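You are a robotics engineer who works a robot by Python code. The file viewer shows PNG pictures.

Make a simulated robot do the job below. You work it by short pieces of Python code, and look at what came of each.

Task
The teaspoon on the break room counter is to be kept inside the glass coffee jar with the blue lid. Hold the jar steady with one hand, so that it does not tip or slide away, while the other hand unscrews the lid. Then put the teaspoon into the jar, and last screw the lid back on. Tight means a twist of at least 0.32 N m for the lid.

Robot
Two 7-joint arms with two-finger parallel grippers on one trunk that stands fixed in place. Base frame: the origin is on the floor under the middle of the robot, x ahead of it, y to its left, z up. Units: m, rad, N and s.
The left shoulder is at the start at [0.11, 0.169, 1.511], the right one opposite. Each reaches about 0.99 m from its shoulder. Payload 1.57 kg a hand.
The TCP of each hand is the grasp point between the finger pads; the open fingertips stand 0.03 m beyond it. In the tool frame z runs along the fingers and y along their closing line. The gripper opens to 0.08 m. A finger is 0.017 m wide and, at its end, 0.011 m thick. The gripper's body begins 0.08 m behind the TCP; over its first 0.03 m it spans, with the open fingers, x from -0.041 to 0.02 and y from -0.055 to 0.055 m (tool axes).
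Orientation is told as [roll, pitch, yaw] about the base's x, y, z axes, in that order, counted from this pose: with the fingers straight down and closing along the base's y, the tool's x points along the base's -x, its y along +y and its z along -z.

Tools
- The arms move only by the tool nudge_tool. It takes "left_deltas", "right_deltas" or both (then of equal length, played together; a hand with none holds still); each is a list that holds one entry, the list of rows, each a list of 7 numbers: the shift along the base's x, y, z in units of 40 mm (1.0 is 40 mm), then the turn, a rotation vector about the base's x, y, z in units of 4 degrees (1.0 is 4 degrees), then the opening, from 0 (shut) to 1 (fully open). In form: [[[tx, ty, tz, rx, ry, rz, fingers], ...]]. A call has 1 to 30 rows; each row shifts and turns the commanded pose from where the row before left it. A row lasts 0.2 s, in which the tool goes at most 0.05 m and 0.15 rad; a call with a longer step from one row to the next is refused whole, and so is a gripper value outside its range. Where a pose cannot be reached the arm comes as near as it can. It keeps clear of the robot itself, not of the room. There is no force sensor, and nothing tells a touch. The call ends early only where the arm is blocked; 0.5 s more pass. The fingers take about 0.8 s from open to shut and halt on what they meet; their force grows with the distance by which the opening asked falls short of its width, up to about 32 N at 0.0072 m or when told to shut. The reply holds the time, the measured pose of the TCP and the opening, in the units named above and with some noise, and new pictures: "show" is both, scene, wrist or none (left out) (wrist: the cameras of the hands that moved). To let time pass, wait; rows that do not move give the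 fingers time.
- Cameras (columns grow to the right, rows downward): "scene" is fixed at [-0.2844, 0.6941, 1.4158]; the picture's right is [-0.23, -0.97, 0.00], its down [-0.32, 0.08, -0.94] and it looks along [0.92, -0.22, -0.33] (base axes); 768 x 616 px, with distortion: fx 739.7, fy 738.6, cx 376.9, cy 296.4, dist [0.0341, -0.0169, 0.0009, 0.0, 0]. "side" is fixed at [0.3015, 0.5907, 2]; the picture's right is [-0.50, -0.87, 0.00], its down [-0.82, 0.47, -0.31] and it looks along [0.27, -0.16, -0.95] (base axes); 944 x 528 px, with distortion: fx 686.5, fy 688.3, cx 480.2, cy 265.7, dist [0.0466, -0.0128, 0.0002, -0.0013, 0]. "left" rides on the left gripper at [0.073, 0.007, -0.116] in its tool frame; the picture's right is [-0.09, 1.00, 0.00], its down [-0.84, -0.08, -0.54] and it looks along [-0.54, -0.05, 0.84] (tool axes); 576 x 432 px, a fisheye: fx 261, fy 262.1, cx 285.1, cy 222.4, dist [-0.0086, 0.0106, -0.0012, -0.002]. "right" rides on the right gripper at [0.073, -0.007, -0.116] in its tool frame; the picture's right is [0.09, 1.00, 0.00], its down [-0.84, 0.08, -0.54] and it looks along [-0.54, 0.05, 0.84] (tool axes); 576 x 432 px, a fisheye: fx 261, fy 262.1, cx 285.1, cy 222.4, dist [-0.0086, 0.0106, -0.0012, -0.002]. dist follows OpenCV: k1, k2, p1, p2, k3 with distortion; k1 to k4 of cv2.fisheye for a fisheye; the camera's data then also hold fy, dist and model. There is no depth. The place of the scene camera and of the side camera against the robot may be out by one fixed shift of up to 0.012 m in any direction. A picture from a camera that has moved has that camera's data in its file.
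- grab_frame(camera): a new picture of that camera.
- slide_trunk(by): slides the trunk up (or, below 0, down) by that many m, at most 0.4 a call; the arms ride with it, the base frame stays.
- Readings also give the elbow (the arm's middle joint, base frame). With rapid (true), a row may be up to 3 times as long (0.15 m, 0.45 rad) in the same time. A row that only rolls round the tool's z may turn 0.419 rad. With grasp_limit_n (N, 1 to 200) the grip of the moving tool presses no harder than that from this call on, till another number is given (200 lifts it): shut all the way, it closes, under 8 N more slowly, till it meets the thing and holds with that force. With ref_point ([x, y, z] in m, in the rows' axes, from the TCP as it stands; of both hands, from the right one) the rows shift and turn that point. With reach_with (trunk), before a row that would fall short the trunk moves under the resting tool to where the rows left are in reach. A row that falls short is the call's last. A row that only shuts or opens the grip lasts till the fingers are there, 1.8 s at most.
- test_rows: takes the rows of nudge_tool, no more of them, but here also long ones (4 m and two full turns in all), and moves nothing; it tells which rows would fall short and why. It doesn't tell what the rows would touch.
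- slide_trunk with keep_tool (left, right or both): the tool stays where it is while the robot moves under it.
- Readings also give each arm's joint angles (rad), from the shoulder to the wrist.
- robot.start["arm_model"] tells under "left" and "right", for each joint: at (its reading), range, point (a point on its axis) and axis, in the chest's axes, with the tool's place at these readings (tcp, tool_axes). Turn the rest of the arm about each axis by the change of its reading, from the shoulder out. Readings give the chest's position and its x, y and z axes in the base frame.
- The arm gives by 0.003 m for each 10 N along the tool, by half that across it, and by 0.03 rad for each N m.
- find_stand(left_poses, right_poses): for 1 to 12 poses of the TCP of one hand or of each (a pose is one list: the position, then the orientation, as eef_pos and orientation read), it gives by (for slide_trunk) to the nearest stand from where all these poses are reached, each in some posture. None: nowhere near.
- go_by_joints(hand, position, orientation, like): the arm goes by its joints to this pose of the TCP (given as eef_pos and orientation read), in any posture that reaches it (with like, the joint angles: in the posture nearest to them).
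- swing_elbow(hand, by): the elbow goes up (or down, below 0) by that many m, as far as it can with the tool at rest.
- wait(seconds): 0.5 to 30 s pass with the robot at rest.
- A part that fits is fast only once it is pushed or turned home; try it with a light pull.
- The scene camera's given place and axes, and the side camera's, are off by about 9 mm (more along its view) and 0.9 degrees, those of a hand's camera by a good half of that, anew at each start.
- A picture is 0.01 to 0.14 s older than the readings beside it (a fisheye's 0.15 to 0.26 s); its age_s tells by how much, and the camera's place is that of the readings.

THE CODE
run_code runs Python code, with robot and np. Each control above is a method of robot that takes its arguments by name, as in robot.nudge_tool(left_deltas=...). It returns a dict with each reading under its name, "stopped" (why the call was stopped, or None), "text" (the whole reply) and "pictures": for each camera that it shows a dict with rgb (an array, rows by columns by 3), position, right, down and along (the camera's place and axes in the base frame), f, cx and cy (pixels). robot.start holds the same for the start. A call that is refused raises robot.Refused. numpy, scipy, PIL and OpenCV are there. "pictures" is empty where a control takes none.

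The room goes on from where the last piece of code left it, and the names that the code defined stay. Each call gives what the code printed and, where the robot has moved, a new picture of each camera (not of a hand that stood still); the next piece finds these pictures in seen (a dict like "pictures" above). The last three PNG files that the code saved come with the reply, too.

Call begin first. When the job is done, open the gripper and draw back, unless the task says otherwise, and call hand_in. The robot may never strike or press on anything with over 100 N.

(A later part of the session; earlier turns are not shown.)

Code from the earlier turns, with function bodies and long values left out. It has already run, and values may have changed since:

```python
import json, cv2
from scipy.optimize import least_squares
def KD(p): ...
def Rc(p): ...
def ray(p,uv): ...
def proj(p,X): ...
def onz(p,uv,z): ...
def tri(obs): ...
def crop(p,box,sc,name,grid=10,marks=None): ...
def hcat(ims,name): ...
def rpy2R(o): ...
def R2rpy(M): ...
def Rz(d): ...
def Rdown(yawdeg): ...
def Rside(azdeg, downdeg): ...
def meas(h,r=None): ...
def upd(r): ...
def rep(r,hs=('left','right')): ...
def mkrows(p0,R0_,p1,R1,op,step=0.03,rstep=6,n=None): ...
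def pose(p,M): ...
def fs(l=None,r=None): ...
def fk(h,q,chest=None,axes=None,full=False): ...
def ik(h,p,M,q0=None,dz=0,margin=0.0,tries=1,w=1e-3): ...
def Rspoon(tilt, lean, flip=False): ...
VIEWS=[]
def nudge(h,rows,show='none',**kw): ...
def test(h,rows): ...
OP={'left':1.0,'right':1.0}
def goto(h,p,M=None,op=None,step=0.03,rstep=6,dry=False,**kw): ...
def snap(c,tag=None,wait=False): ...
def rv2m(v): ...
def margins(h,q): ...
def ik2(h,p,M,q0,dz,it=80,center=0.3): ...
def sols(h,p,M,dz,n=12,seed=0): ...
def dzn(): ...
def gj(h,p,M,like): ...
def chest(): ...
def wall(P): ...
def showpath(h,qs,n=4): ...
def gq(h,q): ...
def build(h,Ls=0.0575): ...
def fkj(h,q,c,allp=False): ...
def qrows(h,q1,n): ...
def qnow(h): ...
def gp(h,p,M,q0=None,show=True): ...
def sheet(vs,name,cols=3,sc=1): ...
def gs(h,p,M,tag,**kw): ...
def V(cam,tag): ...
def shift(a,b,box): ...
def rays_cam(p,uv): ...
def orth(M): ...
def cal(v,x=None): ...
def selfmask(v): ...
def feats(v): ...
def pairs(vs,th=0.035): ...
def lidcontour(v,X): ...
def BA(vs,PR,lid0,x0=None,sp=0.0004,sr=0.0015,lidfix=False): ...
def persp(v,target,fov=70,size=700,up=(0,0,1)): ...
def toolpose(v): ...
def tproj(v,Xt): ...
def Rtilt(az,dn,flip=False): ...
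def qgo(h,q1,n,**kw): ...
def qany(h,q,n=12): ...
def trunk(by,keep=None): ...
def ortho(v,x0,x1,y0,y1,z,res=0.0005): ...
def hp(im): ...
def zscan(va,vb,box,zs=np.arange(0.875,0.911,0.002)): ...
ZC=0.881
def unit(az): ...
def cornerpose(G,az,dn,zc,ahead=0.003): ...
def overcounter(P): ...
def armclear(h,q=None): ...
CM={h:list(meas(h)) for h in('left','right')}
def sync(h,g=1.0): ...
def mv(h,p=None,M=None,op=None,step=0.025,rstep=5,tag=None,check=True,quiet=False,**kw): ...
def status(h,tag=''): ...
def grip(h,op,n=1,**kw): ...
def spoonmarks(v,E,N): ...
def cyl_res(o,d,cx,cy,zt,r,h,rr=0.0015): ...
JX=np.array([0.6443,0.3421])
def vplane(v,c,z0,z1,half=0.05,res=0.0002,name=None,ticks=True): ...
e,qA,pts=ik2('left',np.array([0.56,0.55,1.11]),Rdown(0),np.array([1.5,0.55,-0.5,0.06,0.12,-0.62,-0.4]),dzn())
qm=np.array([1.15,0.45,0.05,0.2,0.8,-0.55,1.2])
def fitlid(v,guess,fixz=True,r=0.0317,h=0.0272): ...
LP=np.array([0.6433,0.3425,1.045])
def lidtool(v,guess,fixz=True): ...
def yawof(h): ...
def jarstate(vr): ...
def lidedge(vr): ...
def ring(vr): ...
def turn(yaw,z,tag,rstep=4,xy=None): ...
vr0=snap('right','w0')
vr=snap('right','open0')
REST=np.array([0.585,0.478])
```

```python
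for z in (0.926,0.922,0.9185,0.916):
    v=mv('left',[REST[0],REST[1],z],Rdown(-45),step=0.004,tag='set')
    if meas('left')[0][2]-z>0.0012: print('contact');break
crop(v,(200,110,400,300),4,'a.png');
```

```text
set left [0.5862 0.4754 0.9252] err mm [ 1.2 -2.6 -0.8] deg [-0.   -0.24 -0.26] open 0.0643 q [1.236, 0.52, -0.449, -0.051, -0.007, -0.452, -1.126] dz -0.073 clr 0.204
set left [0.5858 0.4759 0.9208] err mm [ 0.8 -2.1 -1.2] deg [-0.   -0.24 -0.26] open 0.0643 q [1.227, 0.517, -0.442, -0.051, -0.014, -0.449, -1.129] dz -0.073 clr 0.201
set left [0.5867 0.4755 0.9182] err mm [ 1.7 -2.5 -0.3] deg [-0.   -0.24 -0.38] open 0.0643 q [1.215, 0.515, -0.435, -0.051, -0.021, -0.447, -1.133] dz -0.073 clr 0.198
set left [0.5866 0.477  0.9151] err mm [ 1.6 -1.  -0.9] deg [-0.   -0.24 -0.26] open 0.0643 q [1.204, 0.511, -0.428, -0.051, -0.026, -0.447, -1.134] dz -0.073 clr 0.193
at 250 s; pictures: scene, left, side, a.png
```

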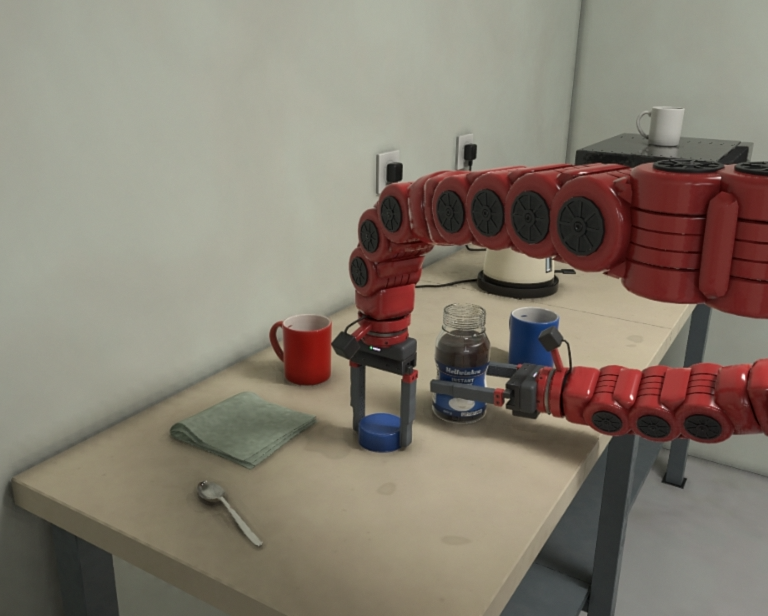

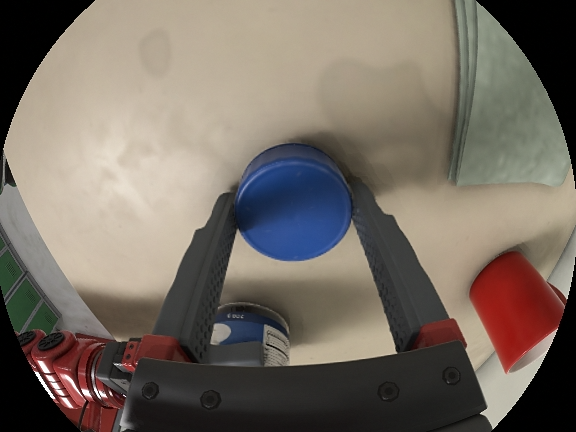

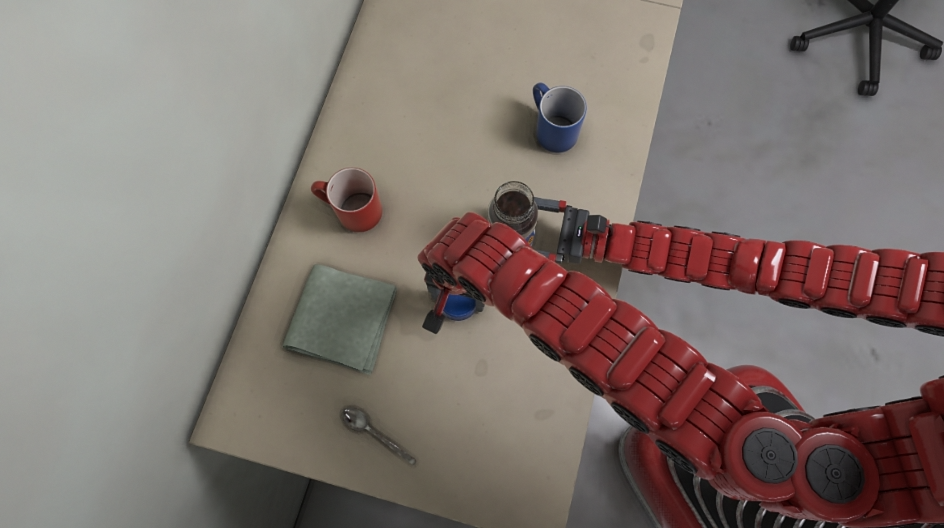

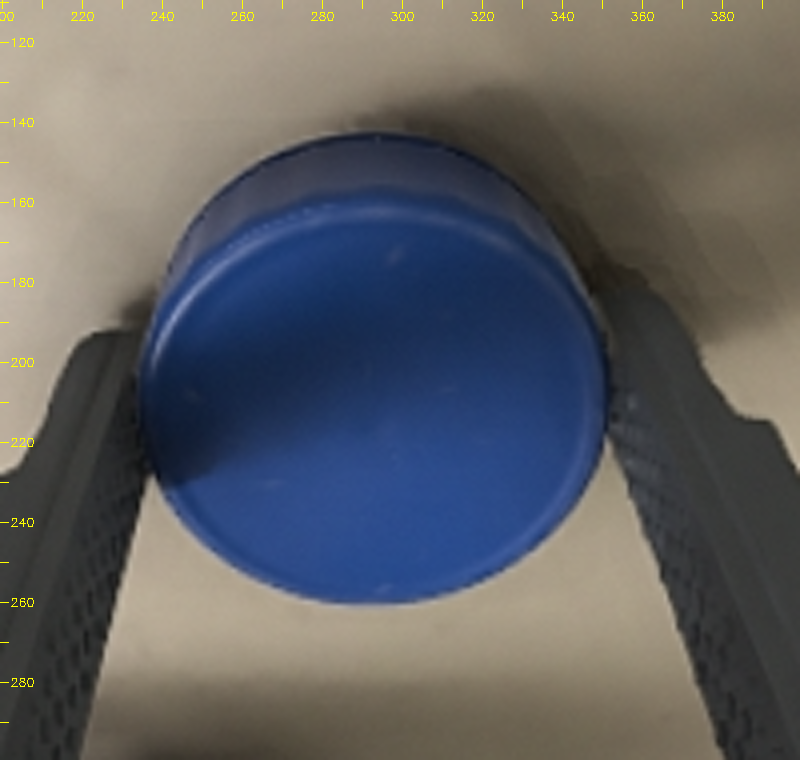

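```python
ss=[V('left','set0')]+[v for v in VIEWS if v['tag']=='set']
def relmotion(a,b,zpl=ZC):
    # translation of the camera between two views, from features on the counter plane
    feats(a);feats(b);ms=[m for m,n in cv2.BFMatcher().knnMatch(a['de'],b['de'],k=2) if m.distance<0.7*n.distance]
    ua=a['kp'][[m.queryIdx for m in ms]];ub=b['kp'][[m.trainIdx for m in ms]];A,B=cal(a),cal(b)
    X=np.array([onz(A,u,zpl) for u in ua]);ok=np.array([overcounter(x)>0.01 and np.linalg.norm(x[:2]-A['position'][:2])<0.3 and np.linalg.norm(x[:2]-JX)>0.1 and np.linalg.norm(x[:2]-REST)>0.06 and x[0]<0.72 for x in X])
    def f(t):
        w=dict(B);w['position']=A['position']+t;return (proj(w,X[ok])-ub[ok]).ravel()
    s=least_squares(f,B['position']-A['position'],loss='cauchy',f_scale=0.3,x_scale=0.001)
    return ok.sum(),(s.x*1e3).round(2),((B['position']-A['position'])*1e3).round(2)
for a,b in zip(ss[:-1],ss[1:]): print(relmotion(a,b))
vs=snap('scene');crop(vs,(340,390,430,465),10,'a.png');
```

```text
(np.int64(50), array([ 0.16,  0.71, -8.55]), array([-0.49,  1.67, -8.09]))
(np.int64(50), array([-0.06,  0.65, -3.84]), array([ 1.49,  0.71, -3.6 ]))
(np.int64(58), array([ 1.03,  0.3 , -3.52]), array([ 0.09, -0.1 , -2.8 ]))
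(np.int64(43), array([ 0.64, -0.44, -2.12]), array([ 0.2 , -0.19, -2.8 ]))
at 250 s; pictures: a.png
```

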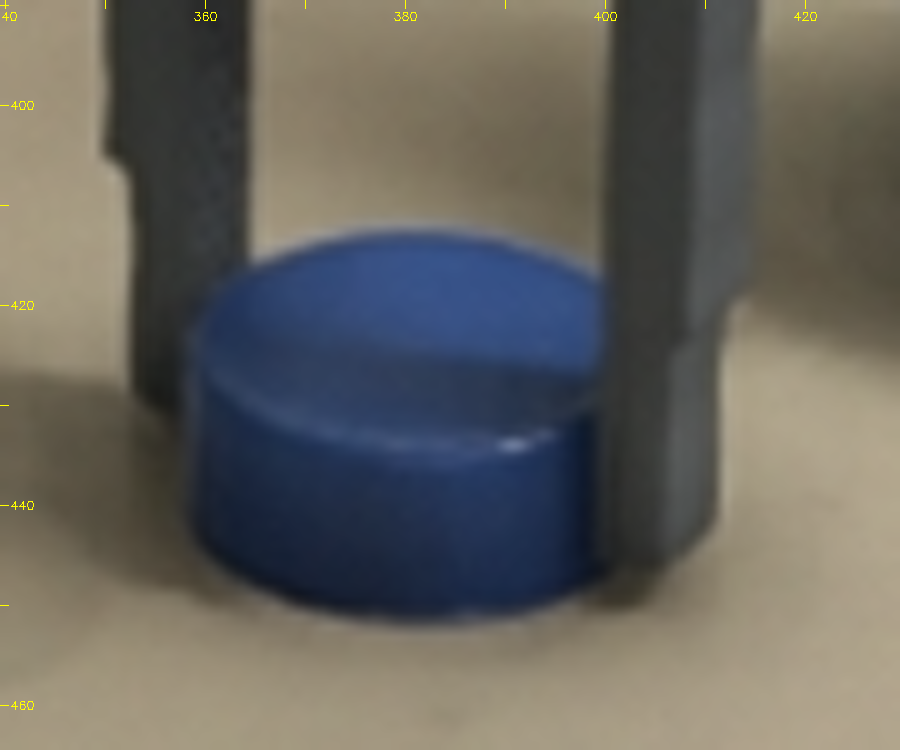

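```python
v2=mv('left',[REST[0],REST[1],0.9145],Rdown(-45),step=0.004,tag='set2');print(relmotion(v,v2))
ZSET=meas('left')[0].copy()
nudge('left',[[0,0,0,0,0,0,0.85],[0,0,0,0,0,0,0.9]]);grip('left',1.0,2)
v3=snap('left','set3',True);print(relmotion(v2,v3))
print(lidtool(v2,np.r_[ZSET[:2],0.907],False),lidtool(v3,np.r_[ZSET[:2],0.907],False))
v4=mv('left',[REST[0],REST[1],0.97],Rdown(-45),step=0.01,tag='set4');print(lidtool(v4,np.r_[ZSET[:2],0.907],False))
```

```text
set2 left [0.5866 0.477  0.915 ] err mm [ 1.6 -1.   0.5] deg [ 0.08 -0.08 -0.21] open 0.0643 q [1.203, 0.511, -0.426, -0.051, -0.028, -0.447, -1.134] dz -0.074 clr 0.193
(np.int64(83), array([ 0.02, -0.18,  0.14]), array([-0.01, -0.09, -0.  ]))
 left [0.5865 0.477  0.9145] err mm [ 1.5 -1.   0. ] deg [ 0.12  0.04 -0.21] open 0.08 q [1.203, 0.511, -0.426, -0.052, -0.028, -0.445, -1.133] dz -0.074 clr 0.192
(np.int64(38), array([ 0.21, -0.15, -1.17]), array([-0.35, -0.41, -1.18]))
(array([0.5873, 0.4772, 0.9062]), array([-0.4,  0.6,  8.8]), 0.14) (array([0.5871, 0.4772, 0.906 ]), array([-0.3,  0.6,  8.5]), 0.17)
set4 left [0.5863 0.4755 0.9687] err mm [ 1.3 -2.5 -1.3] deg [ 0.12  0.04 -0.21] open 0.08 q [1.304, 0.545, -0.496, -0.033, 0.052, -0.49, -1.108] dz -0.074 clr 0.248
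(array([0.5889, 0.4752, 0.9054]), array([-2.2,  1.6, 63.3]), 0.17)
at 255 s; pictures: scene, left, side
```

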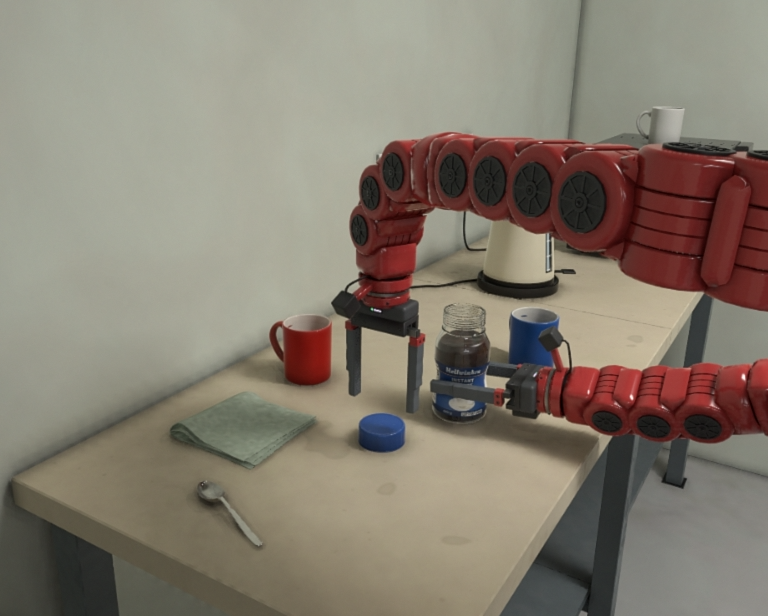

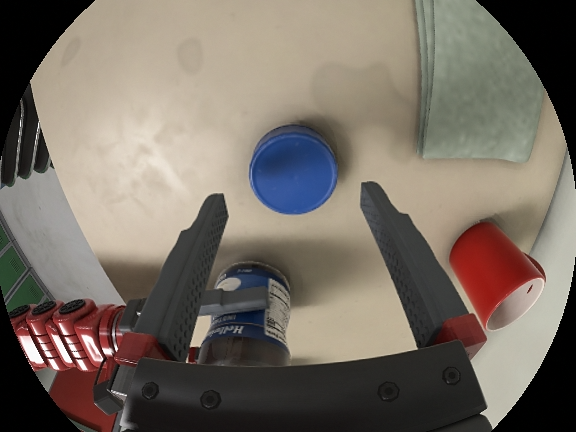

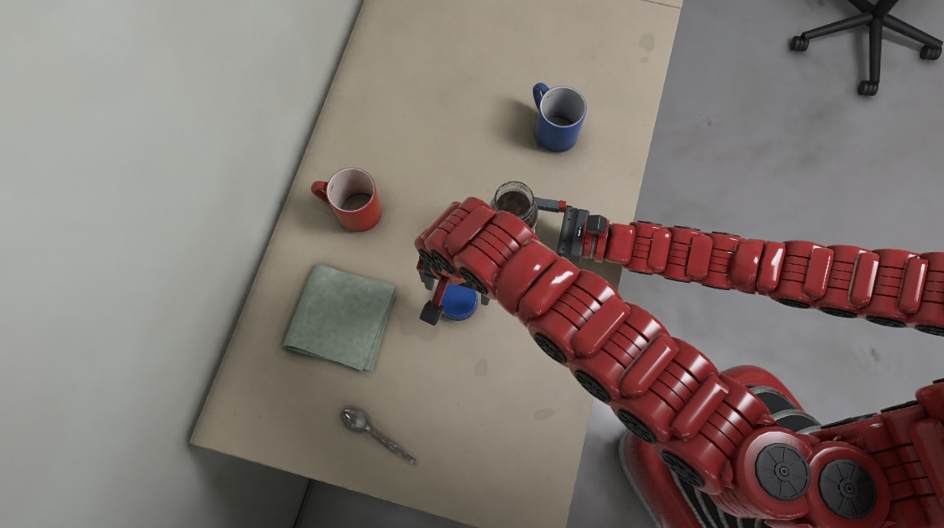

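```python
LIDREST=np.array([0.5872,0.4768,0.906]);ZC=0.880
mv('left',[REST[0],REST[1],1.10],Rdown(-45),step=0.025)
v=mv('left',[0.66,0.326,1.095],Rdown(-45),step=0.025,tag='in0');status('right')
vs=snap('scene','open');vd=snap('side','open')
th=np.linspace(0,2*np.pi,36,endpoint=False)
def circ(c,z,r): return np.stack([c[0]+r*np.cos(th),c[1]+r*np.sin(th),np.full_like(th,z)],1)
crop(v,(210,70,380,240),6,'a.png',marks=proj(cal(v),circ(LP,1.043,0.0285)))
crop(vs,(415,290,515,430),6,'b.png');
```

```text
left [0.5845 0.475  1.1009] err mm [-0.5 -3.   0.9] deg [ 0.04 -0.04 -0.21] open 0.08 q [1.34, 0.578, -0.504, 0.068, 0.147, -0.641, -1.077] dz -0.074 clr 0.369
in0 left [0.6616 0.323  1.0932] err mm [ 1.6 -3.  -1.8] deg [ 0.12  0.04 -0.21] open 0.08 q [1.0, 0.586, -0.48, 0.049, 0.159, -0.621, -0.792] dz -0.074 clr 0.373
 right [0.6425 0.3413 0.9374] err mm [0.2 1.4 2.4] deg [ 0.06  0.03 -0.01] open 0.0755 q [-0.963, 0.262, 0.133, 0.086, -0.227, 0.122, -2.749] dz -0.074 clr 0.02
at 259 s; pictures: scene, left, side, a.png, b.png
```

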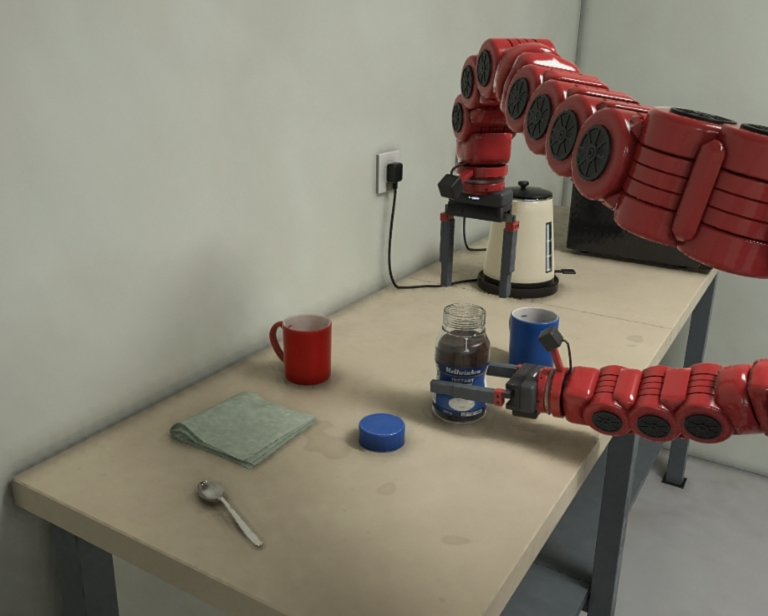

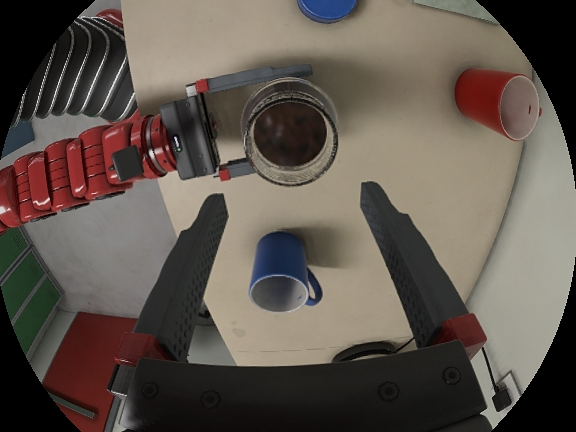

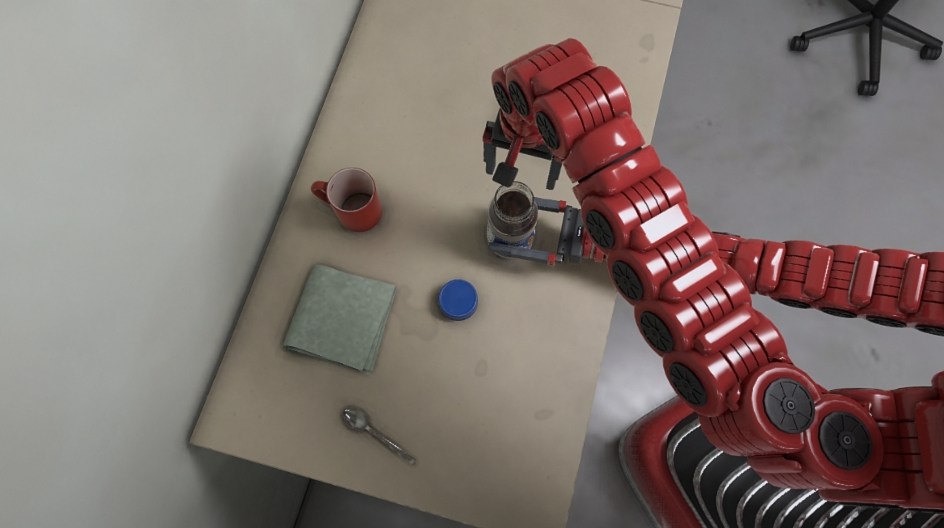

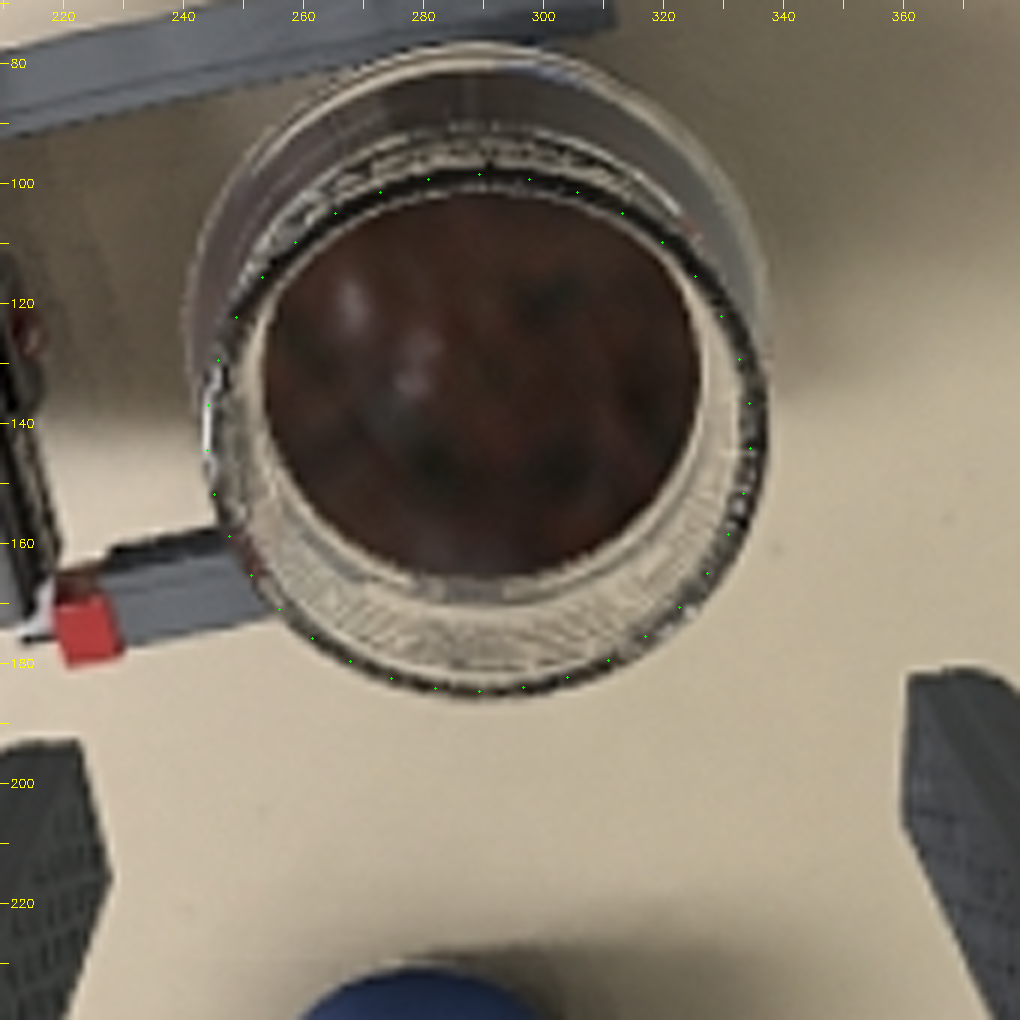

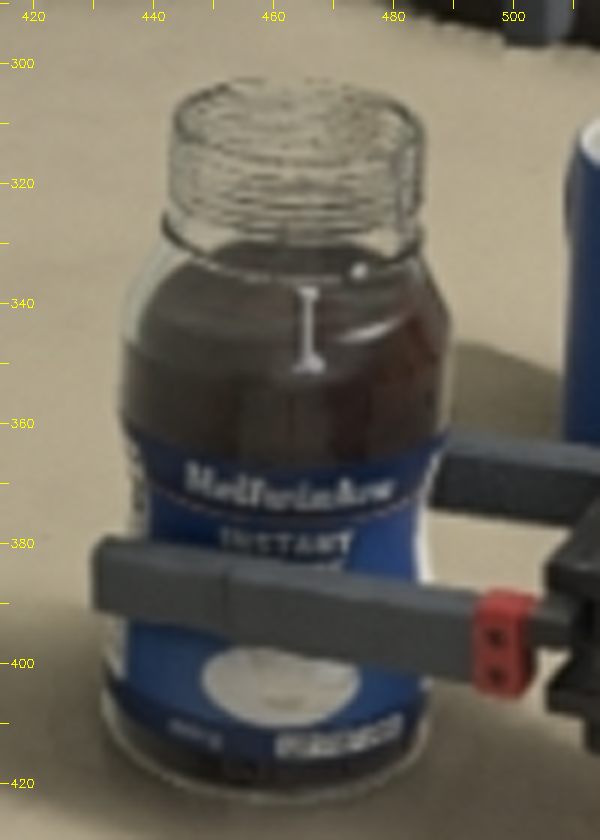

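```python
p3=cal(V('left','p3'))
E2=onz(p3,(297.7,288),ZC+0.002);N2=onz(p3,(287.5,142.5),ZC+0.0125);T2=onz(p3,(284,101.5),ZC+0.012)
az2=np.degrees(np.arctan2(*(N2-E2)[[1,0]]));print(E2,N2,T2,az2,np.linalg.norm(T2-E2))
ax2=(N2-E2)/np.linalg.norm(N2-E2)
G2=E2+0.024*ax2;pg2,Mg2=cornerpose(G2,az2,26,ZC+0.001,ahead=0.002)
for up in (0,0.06,0.15):
    e,qs,pts=ik2('left',pg2+[0,0,up],Mg2,np.array([1.05,0.12,0.25,0.33,1.3,-0.33,2.2]),dzn());print(up,round(e,4),qs.round(2),margins('left',qs).round(0),armclear('left',qs))
showpath('left',[qA,qm,qs],3)
```

```text
[0.39382849 0.66003934 0.882     ] [0.47809984 0.69962646 0.8925    ] [0.51783297 0.71869087 0.892     ] 25.162154601928727 0.13753949312918248
0 0.0 [ 1.17  0.1   0.21  0.35  1.29 -0.33  2.11] [74. 89. 48. 68. 90. 61. 51.] 0.056
0.06 0.0 [ 1.2   0.1   0.24  0.41  1.24 -0.36  2.34] [72. 90. 44. 55. 93. 55. 38.] 0.116
0.15 0.0 [ 1.27  0.14  0.26  0.47  1.22 -0.42  2.62] [68. 88. 42. 41. 94. 45. 22.] 0.163
[ 1.23  0.54 -0.23  0.09  0.36 -0.6   0.07] tcp [0.59 0.59 1.13] z [ 0.34 -0.11 -0.93] wall 0.24 elb [0.35 0.5  1.33] wr [0.52 0.62 1.33]
[ 1.19  0.5  -0.09  0.15  0.58 -0.58  0.64] tcp [0.58 0.66 1.15] z [ 0.61 -0.07 -0.79] wall 0.19 elb [0.31 0.54 1.29] wr [0.45 0.68 1.32]
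[ 1.15  0.45  0.05  0.2   0.8  -0.55  1.2 ] tcp [0.54 0.73 1.18] z [ 0.77  0.08 -0.64] wall 0.17 elb [0.25 0.55 1.26] wr [0.37 0.71 1.31]

[ 1.19  0.35  0.12  0.29  0.94 -0.51  1.67] tcp [0.47 0.75 1.13] z [ 0.8   0.25 -0.54] wall 0.19 elb [0.2  0.53 1.18] wr [0.3  0.7  1.25]
[ 1.23  0.24  0.19  0.38  1.08 -0.46  2.15] tcp [0.42 0.73 1.09] z [ 0.8   0.37 -0.47] wall 0.24 elb [0.14 0.49 1.11] wr [0.25 0.65 1.19]
[ 1.27  0.14  0.26  0.47  1.22 -0.42  2.62] tcp [0.39 0.66 1.05] z [ 0.81  0.38 -0.44] wall 0.31 elb [0.1  0.43 1.07] wr [0.22 0.58 1.15]
at 259 s; pictures: none, as the robot has not moved
```

```python
sync('left',0.8)
mv('left',[0.56,0.55,1.11],Rdown(0))
qany('left',qm,14);status('right')
ph=pg2+[0,0,0.10];e,qs,pts=ik2('left',ph,Mg2,qs,dzn())
gj('left',ph,Mg2,qs);CM['left']=[ph.copy(),Mg2.copy()];status('right')
v=mv('left',pg2+[0,0,0.03],Mg2,op=0.4,step=0.015,tag='k0');status('right')
crop(v,(220,90,380,290),5,'a.png',marks=spoonmarks(v,E2,N2));
```

```text
left [0.5603 0.5505 1.1095] err mm [ 0.3  0.5 -0.5] deg [-0.11 -0.23  0.06] open 0.08 q [1.278, 0.597, -0.377, 0.04, 0.162, -0.628, -0.485] dz -0.076 clr 0.379
left pos [0.5372, 0.7257, 1.1753] rpy [-46.64, 21.26, 114.59] open 0.08 q [1.141, 0.452, 0.056, 0.201, 0.805, -0.552, 1.204] elb [0.2529, 0.5507, 1.258]
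t 264.4 stopped None
 right [0.6423 0.3413 0.9374] err mm [0.  1.4 2.4] deg [ 0.11 -0.01 -0.01] open 0.0755 q [-0.96, 0.26, 0.133, 0.093, -0.237, 0.117, -2.733] dz -0.076 clr 0.022
left pos [0.3956, 0.6611, 1.0007] rpy [0.06, 63.94, -154.81] open 0.08 q [1.304, 0.115, 0.169, 0.449, 1.101, -0.417, 2.466] elb [0.1108, 0.4073, 1.0328]
t 267.4 stopped None
 right [0.6424 0.3414 0.9374] err mm [0.1 1.5 2.4] deg [ 0.24 -0.12  0.04] open 0.0755 q [-0.956, 0.264, 0.131, 0.086, -0.237, 0.12, -2.74] dz -0.075 clr 0.021
k0 left [0.396  0.6586 0.9338] err mm [-0.2 -2.5  2. ] deg [-0.19  0.16  0.11] open 0.0319 q [1.274, 0.099, 0.147, 0.396, 1.129, -0.372, 2.241] dz -0.075 clr 0.091
 right [0.6424 0.3413 0.9374] err mm [0.1 1.4 2.4] deg [ 0.11 -0.01  0.1 ] open 0.0755 q [-0.956, 0.262, 0.131, 0.087, -0.236, 0.12, -2.742] dz -0.075 clr 0.019
at 270 s; pictures: scene, left, side, a.png
```

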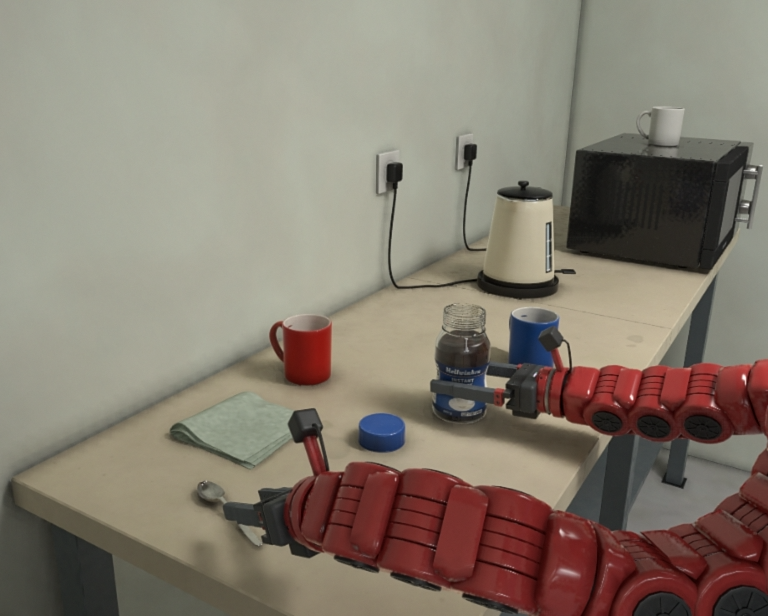

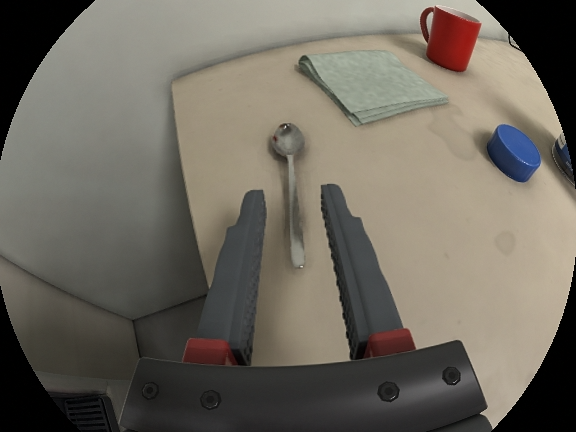

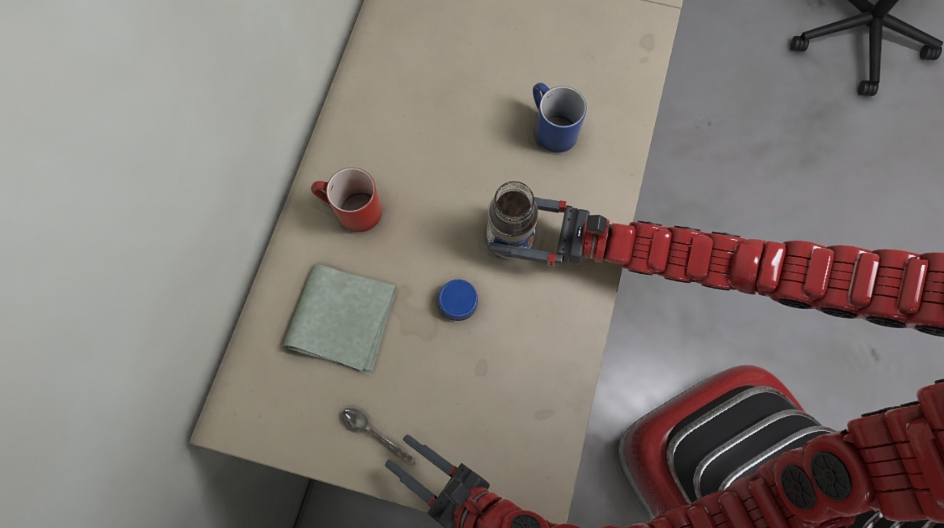

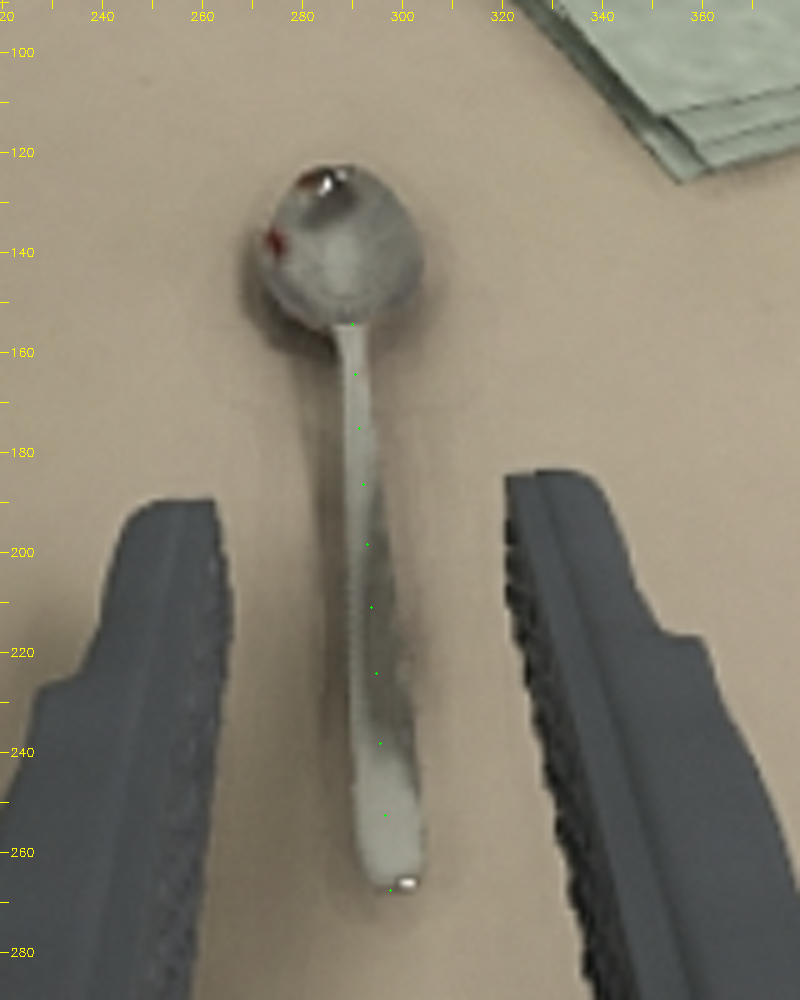

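```python
def cornerz(): 
    p,M=meas('left');return round((p+M@np.array([-0.0085,0,0.03]))[2],4)
vp=v
for dz_ in (0.012,0.005,0.001,-0.0015):
    v=mv('left',pg2+[0,0.001,dz_],Mg2,step=0.005,tag='k1');print('  corner z',cornerz(),relmotion(vp,v));vp=v
    if cornerz()<ZC+0.0012: break
crop(v,(220,70,380,290),4,'a.png',marks=spoonmarks(v,E2,N2));
```

```text
k1 left [0.3972 0.6612 0.9144] err mm [ 1.  -0.9  0.6] deg [-0.19  0.16  0.11] open 0.0319 q [1.271, 0.101, 0.138, 0.375, 1.143, -0.36, 2.168] dz -0.075 clr 0.072
  corner z 0.8935 (np.int64(136), array([  2.26,   2.68, -20.15]), array([  1.01,   1.59, -18.09]))
k1 left [0.3963 0.6613 0.9063] err mm [ 0.1 -0.8 -0.5] deg [-0.19  0.16  0.11] open 0.0319 q [1.269, 0.101, 0.134, 0.368, 1.148, -0.356, 2.138] dz -0.075 clr 0.065
  corner z 0.8854 (np.int64(127), array([-0.09,  0.07, -0.04]), array([-0.51, -0.7 , -7.3 ]))
k1 left [0.3966 0.662  0.9032] err mm [ 0.4 -0.1  0.4] deg [-0.23  0.14 -0.11] open 0.0319 q [1.269, 0.101, 0.131, 0.365, 1.152, -0.354, 2.122] dz -0.075 clr 0.062
  corner z 0.8823 (np.int64(144), array([ 0.03, -0.08, -0.07]), array([-0.6, -0.4, -4.9]))
k1 left [0.3957 0.6624 0.9008] err mm [-0.5  0.3  0.5] deg [-0.07  0.16  0.08] open 0.032 q [1.269, 0.101, 0.129, 0.361, 1.154, -0.351, 2.11] dz -0.075 clr 0.058
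  corner z 0.8799 (np.int64(112), array([ 0.23, -0.16, -0.85]), array([ 0.1 ,  2.01, -0.59]))
at 275 s; pictures: scene, left, side, a.png
```

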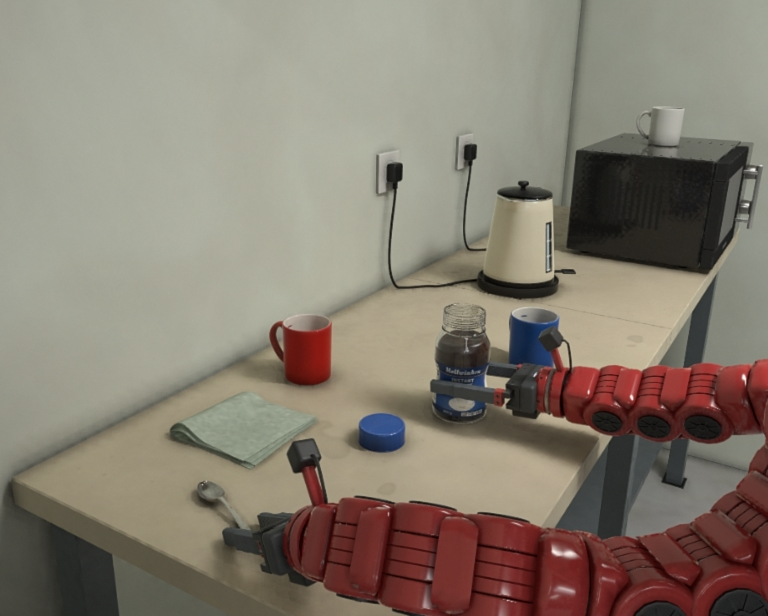

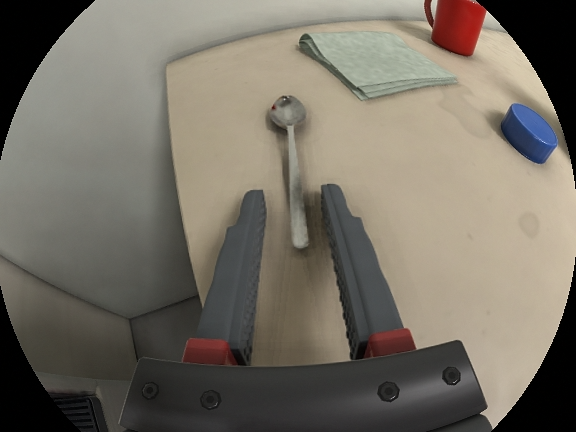

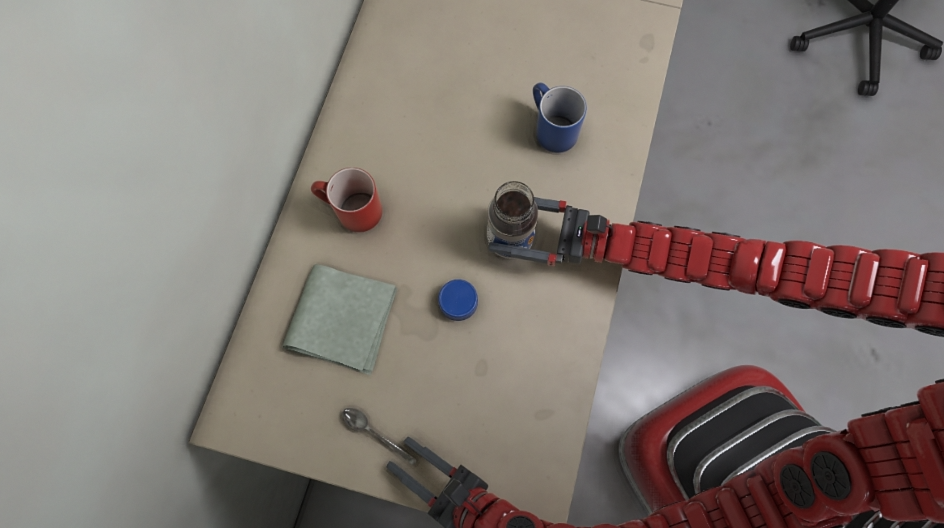

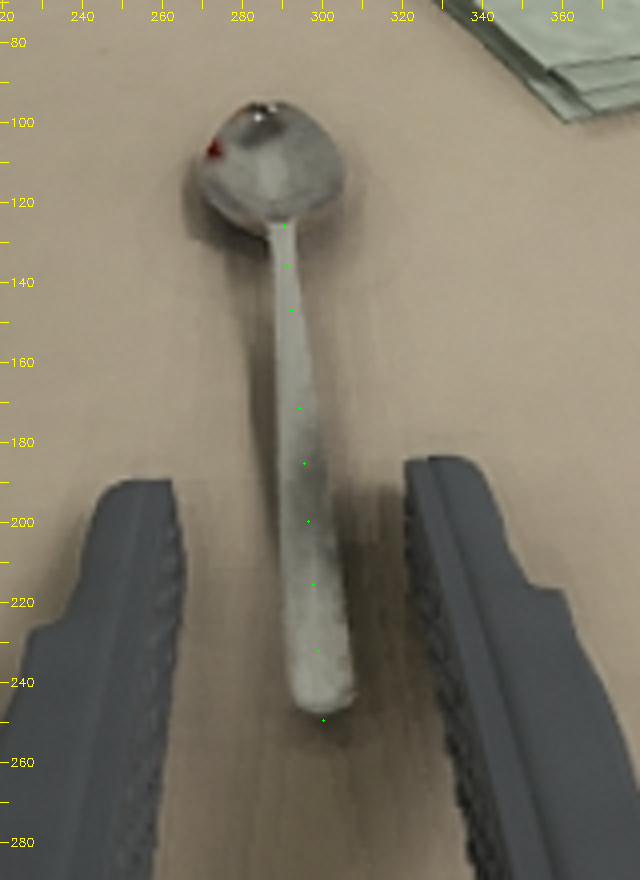

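```python
r=nudge('left',[[0,0,0,0,0,0,float(o)] for o in (0.3,0.25,0.2,0.15,0.0)],grasp_limit_n=12);OP['left']=0
a=snap('left','k2',True);status('left')
grip('left',0,1,grasp_limit_n=20)
b=mv('left',CM['left'][0]+[0,0,0.015],step=0.004,tag='k3')
hcat([crop(a,(220,60,380,300),4,None),crop(b,(220,60,380,300),4,None)],'a.png')
```

```text
left [0.3958 0.6622 0.9008] err mm [-0.4  0.1  0.5] deg [-0.03  0.18  0.3 ] open 0.0078 q [1.267, 0.101, 0.129, 0.363, 1.152, -0.351, 2.114] dz -0.075 clr 0.06
 left [0.3959 0.6621 0.9008] err mm [-0.3 -0.   0.5] deg [-0.03  0.18  0.3 ] open 0.0078 q [1.267, 0.101, 0.129, 0.363, 1.152, -0.351, 2.114] dz -0.075 clr 0.06
k3 left [0.3971 0.6616 0.9161] err mm [ 0.9 -0.5  0.8] deg [-0.14  0.19  0.27] open 0.0078 q [1.271, 0.099, 0.136, 0.379, 1.134, -0.36, 2.178] dz -0.075 clr 0.073
at 280 s; pictures: scene, left, side, a.png
```

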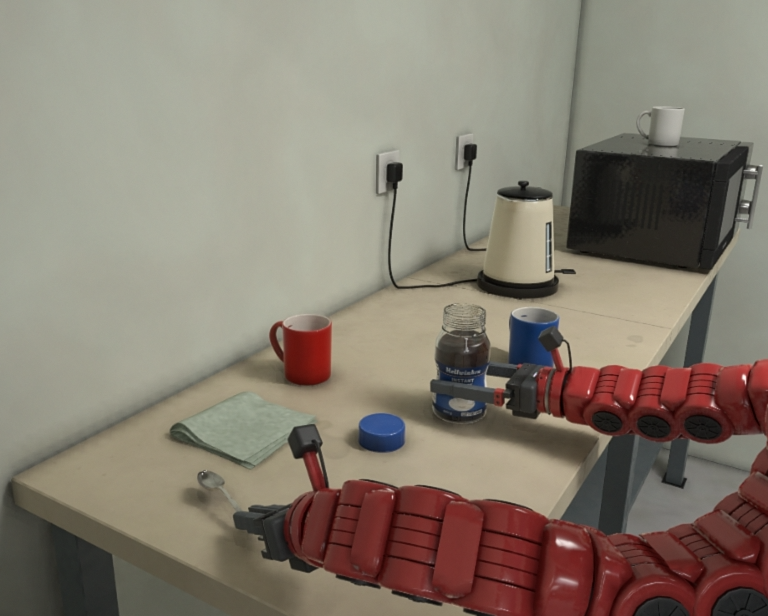

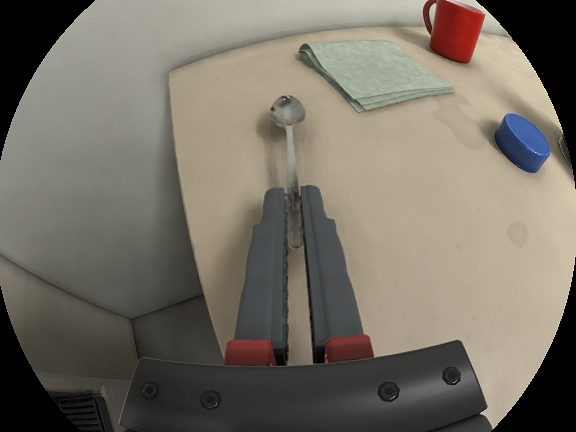

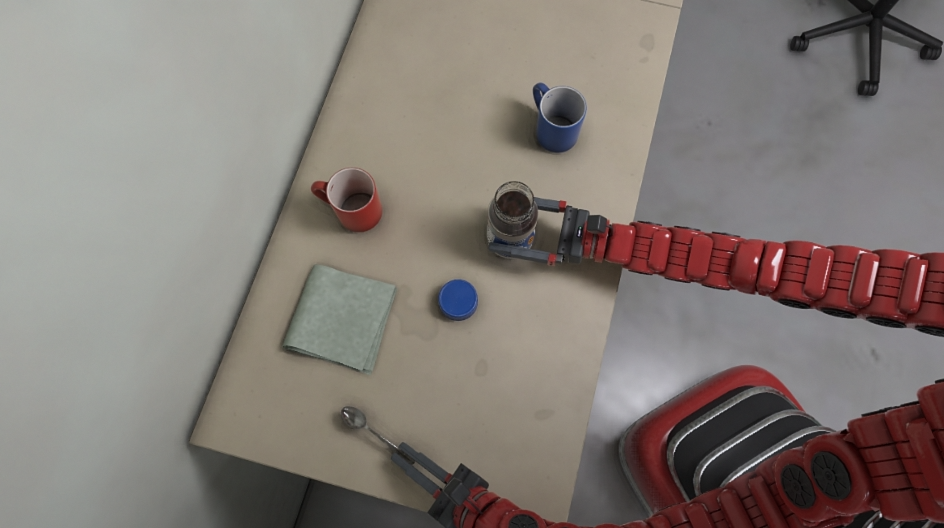

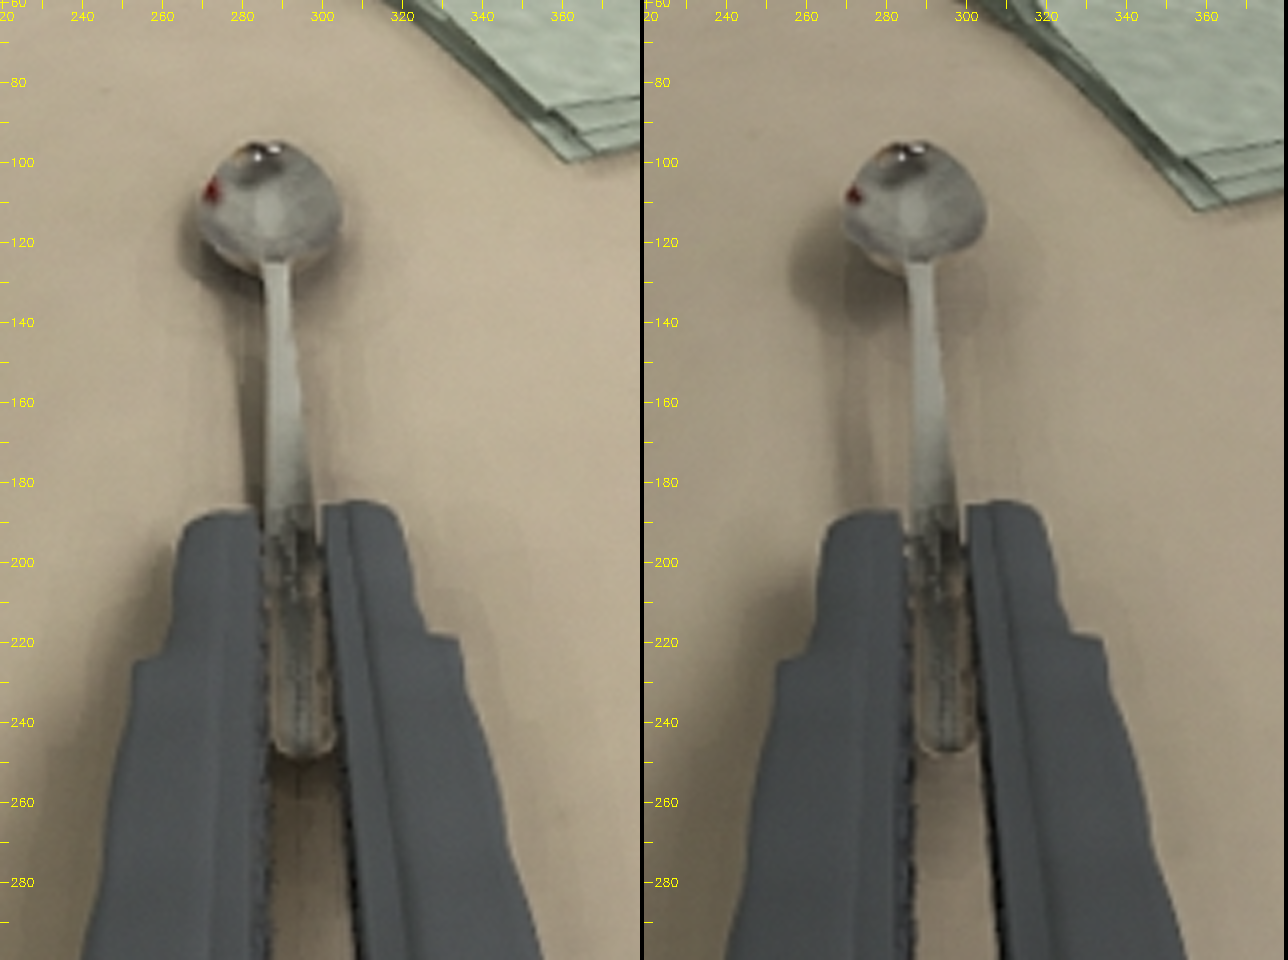

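```python
a=V('left','k2');pa,Ma=toolpose(a);A=cal(a)
Ew=onz(A,(295,248.5),ZC+0.002);Nw=onz(A,(288.3,125.5),ZC+0.0125);Tw=onz(A,(286,95),ZC+0.012)
Et,Nt,Tt=[Ma.T@(X-pa) for X in(Ew,Nw,Tw)];print(Et.round(4),Nt.round(4),Tt.round(4),np.linalg.norm(Tt-Et))
st=(Tt-Et)/np.linalg.norm(Tt-Et);alpha=np.degrees(np.arctan2(st[0],st[2]));print(alpha)
MO=np.array([0.6431,0.3434,1.043])
def inspose(az,tilt,ztip,off=(0,0)):
    # tilt: spoon off the vertical, its tip pointing along az ; spoon passes through the mouth centre(+off)
    M=Rtilt(az,90-alpha-tilt,True);s=M@st
    tipw=MO+np.r_[off,0]+s*((ztip-MO[2])/s[2]);return tipw-M@Tt,M
for az in (-50,-35,-20,-5,10):
  for tilt in (0,12):
    out=[]
    for zt in (1.06,0.99,0.915):
        p,M=inspose(az,tilt,zt);res=[]
        for q0_ in ([0.4,0.3,0.45,0.4,1.3,-0.6,-0.2],[1.4,0.45,-0.5,0.2,0.4,-0.6,-0.8],[0.9,0.5,0,0.2,0.9,-0.6,-0.4]):
            e,q,pts=ik2('left',p,M,np.array(q0_),dzn(),it=50);res.append((e>1e-3,-margins('left',q).min(),round(e,3),q.round(2).tolist()))
        res.sort();out.append((round(-res[0][1]),res[0][2],res[0][3]))
    print(az,tilt,out)
```

```text
[-0.0177 -0.0016  0.0067] [0.0328 0.     0.0855] [0.052  0.0003 0.1257] 0.1378999287338073
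30.332016518916227
-50 0 [(7, 0.0, [1.47, 0.55, -0.56, 0.15, 0.6, -0.64, -0.93]), (1, 0.0, [1.52, 0.46, -0.62, 0.15, 0.33, -0.63, -1.03]), (3, 0.0, [1.42, 0.34, -0.6, 0.2, -0.03, -0.65, -1.21])]
-50 12 [(5, 0.0, [1.63, 0.48, -0.59, 0.16, 0.64, -0.64, -1.04]), (0, 0.0, [1.62, 0.39, -0.62, 0.17, 0.35, -0.63, -1.16]), (5, 0.0, [0.35, 0.3, 0.35, 0.3, 1.31, -0.65, -1.12])]
-35 0 [(0, 0.009, [1.49, 0.48, -0.63, 0.22, 0.31, -0.68, -0.68]), (0, 0.002, [-0.02, 0.33, 0.63, 0.31, 1.41, -0.68, -0.74]), (5, 0.0, [0.23, 0.28, 0.44, 0.36, 1.25, -0.65, -0.7])]
-35 12 [(0, 0.0, [0.39, 0.34, 0.48, 0.38, 1.6, -0.68, -0.57]), (7, 0.0, [0.42, 0.29, 0.42, 0.39, 1.49, -0.64, -0.63]), (15, 0.0, [0.39, 0.24, 0.38, 0.38, 1.36, -0.59, -0.75])]
-20 0 [(0, 0.015, [0.08, 0.34, 0.63, 0.39, 1.49, -0.68, -0.28]), (1, 0.0, [0.22, 0.3, 0.5, 0.42, 1.34, -0.68, -0.27]), (9, 0.0, [0.26, 0.24, 0.45, 0.42, 1.23, -0.63, -0.33])]
-20 12 [(7, 0.0, [0.49, 0.31, 0.46, 0.47, 1.59, -0.64, -0.16]), (14, 0.0, [0.47, 0.25, 0.43, 0.48, 1.45, -0.6, -0.24]), (22, 0.0, [0.42, 0.2, 0.39, 0.46, 1.28, -0.55, -0.37])]
-5 0 [(0, 0.01, [0.09, 0.33, 0.63, 0.43, 1.44, -0.68, 0.06]), (2, 0.0, [0.21, 0.29, 0.51, 0.46, 1.29, -0.67, 0.07]), (10, 0.0, [0.24, 0.22, 0.46, 0.47, 1.16, -0.62, 0.02])]
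-5 12 [(9, 0.0, [0.5, 0.3, 0.48, 0.54, 1.52, -0.63, 0.24]), (16, 0.0, [0.47, 0.23, 0.45, 0.54, 1.33, -0.59, 0.15]), (24, 0.0, [0.4, 0.17, 0.41, 0.52, 1.11, -0.54, 0.02])]
10 0 [(0, 0.016, [0.09, 0.32, 0.63, 0.47, 1.37, -0.68, 0.39]), (0, 0.0, [0.15, 0.28, 0.54, 0.49, 1.21, -0.68, 0.39]), (9, 0.0, [0.18, 0.21, 0.49, 0.5, 1.06, -0.63, 0.36])]
10 12 [(6, 0.0, [0.42, 0.3, 0.53, 0.59, 1.44, -0.64, 0.62]), (13, 0.0, [0.4, 0.22, 0.49, 0.58, 1.2, -0.61, 0.53]), (21, 0.0, [0.32, 0.15, 0.43, 0.55, 0.92, -0.56, 0.39])]
at 280 s; pictures: none, as the robot has not moved
```

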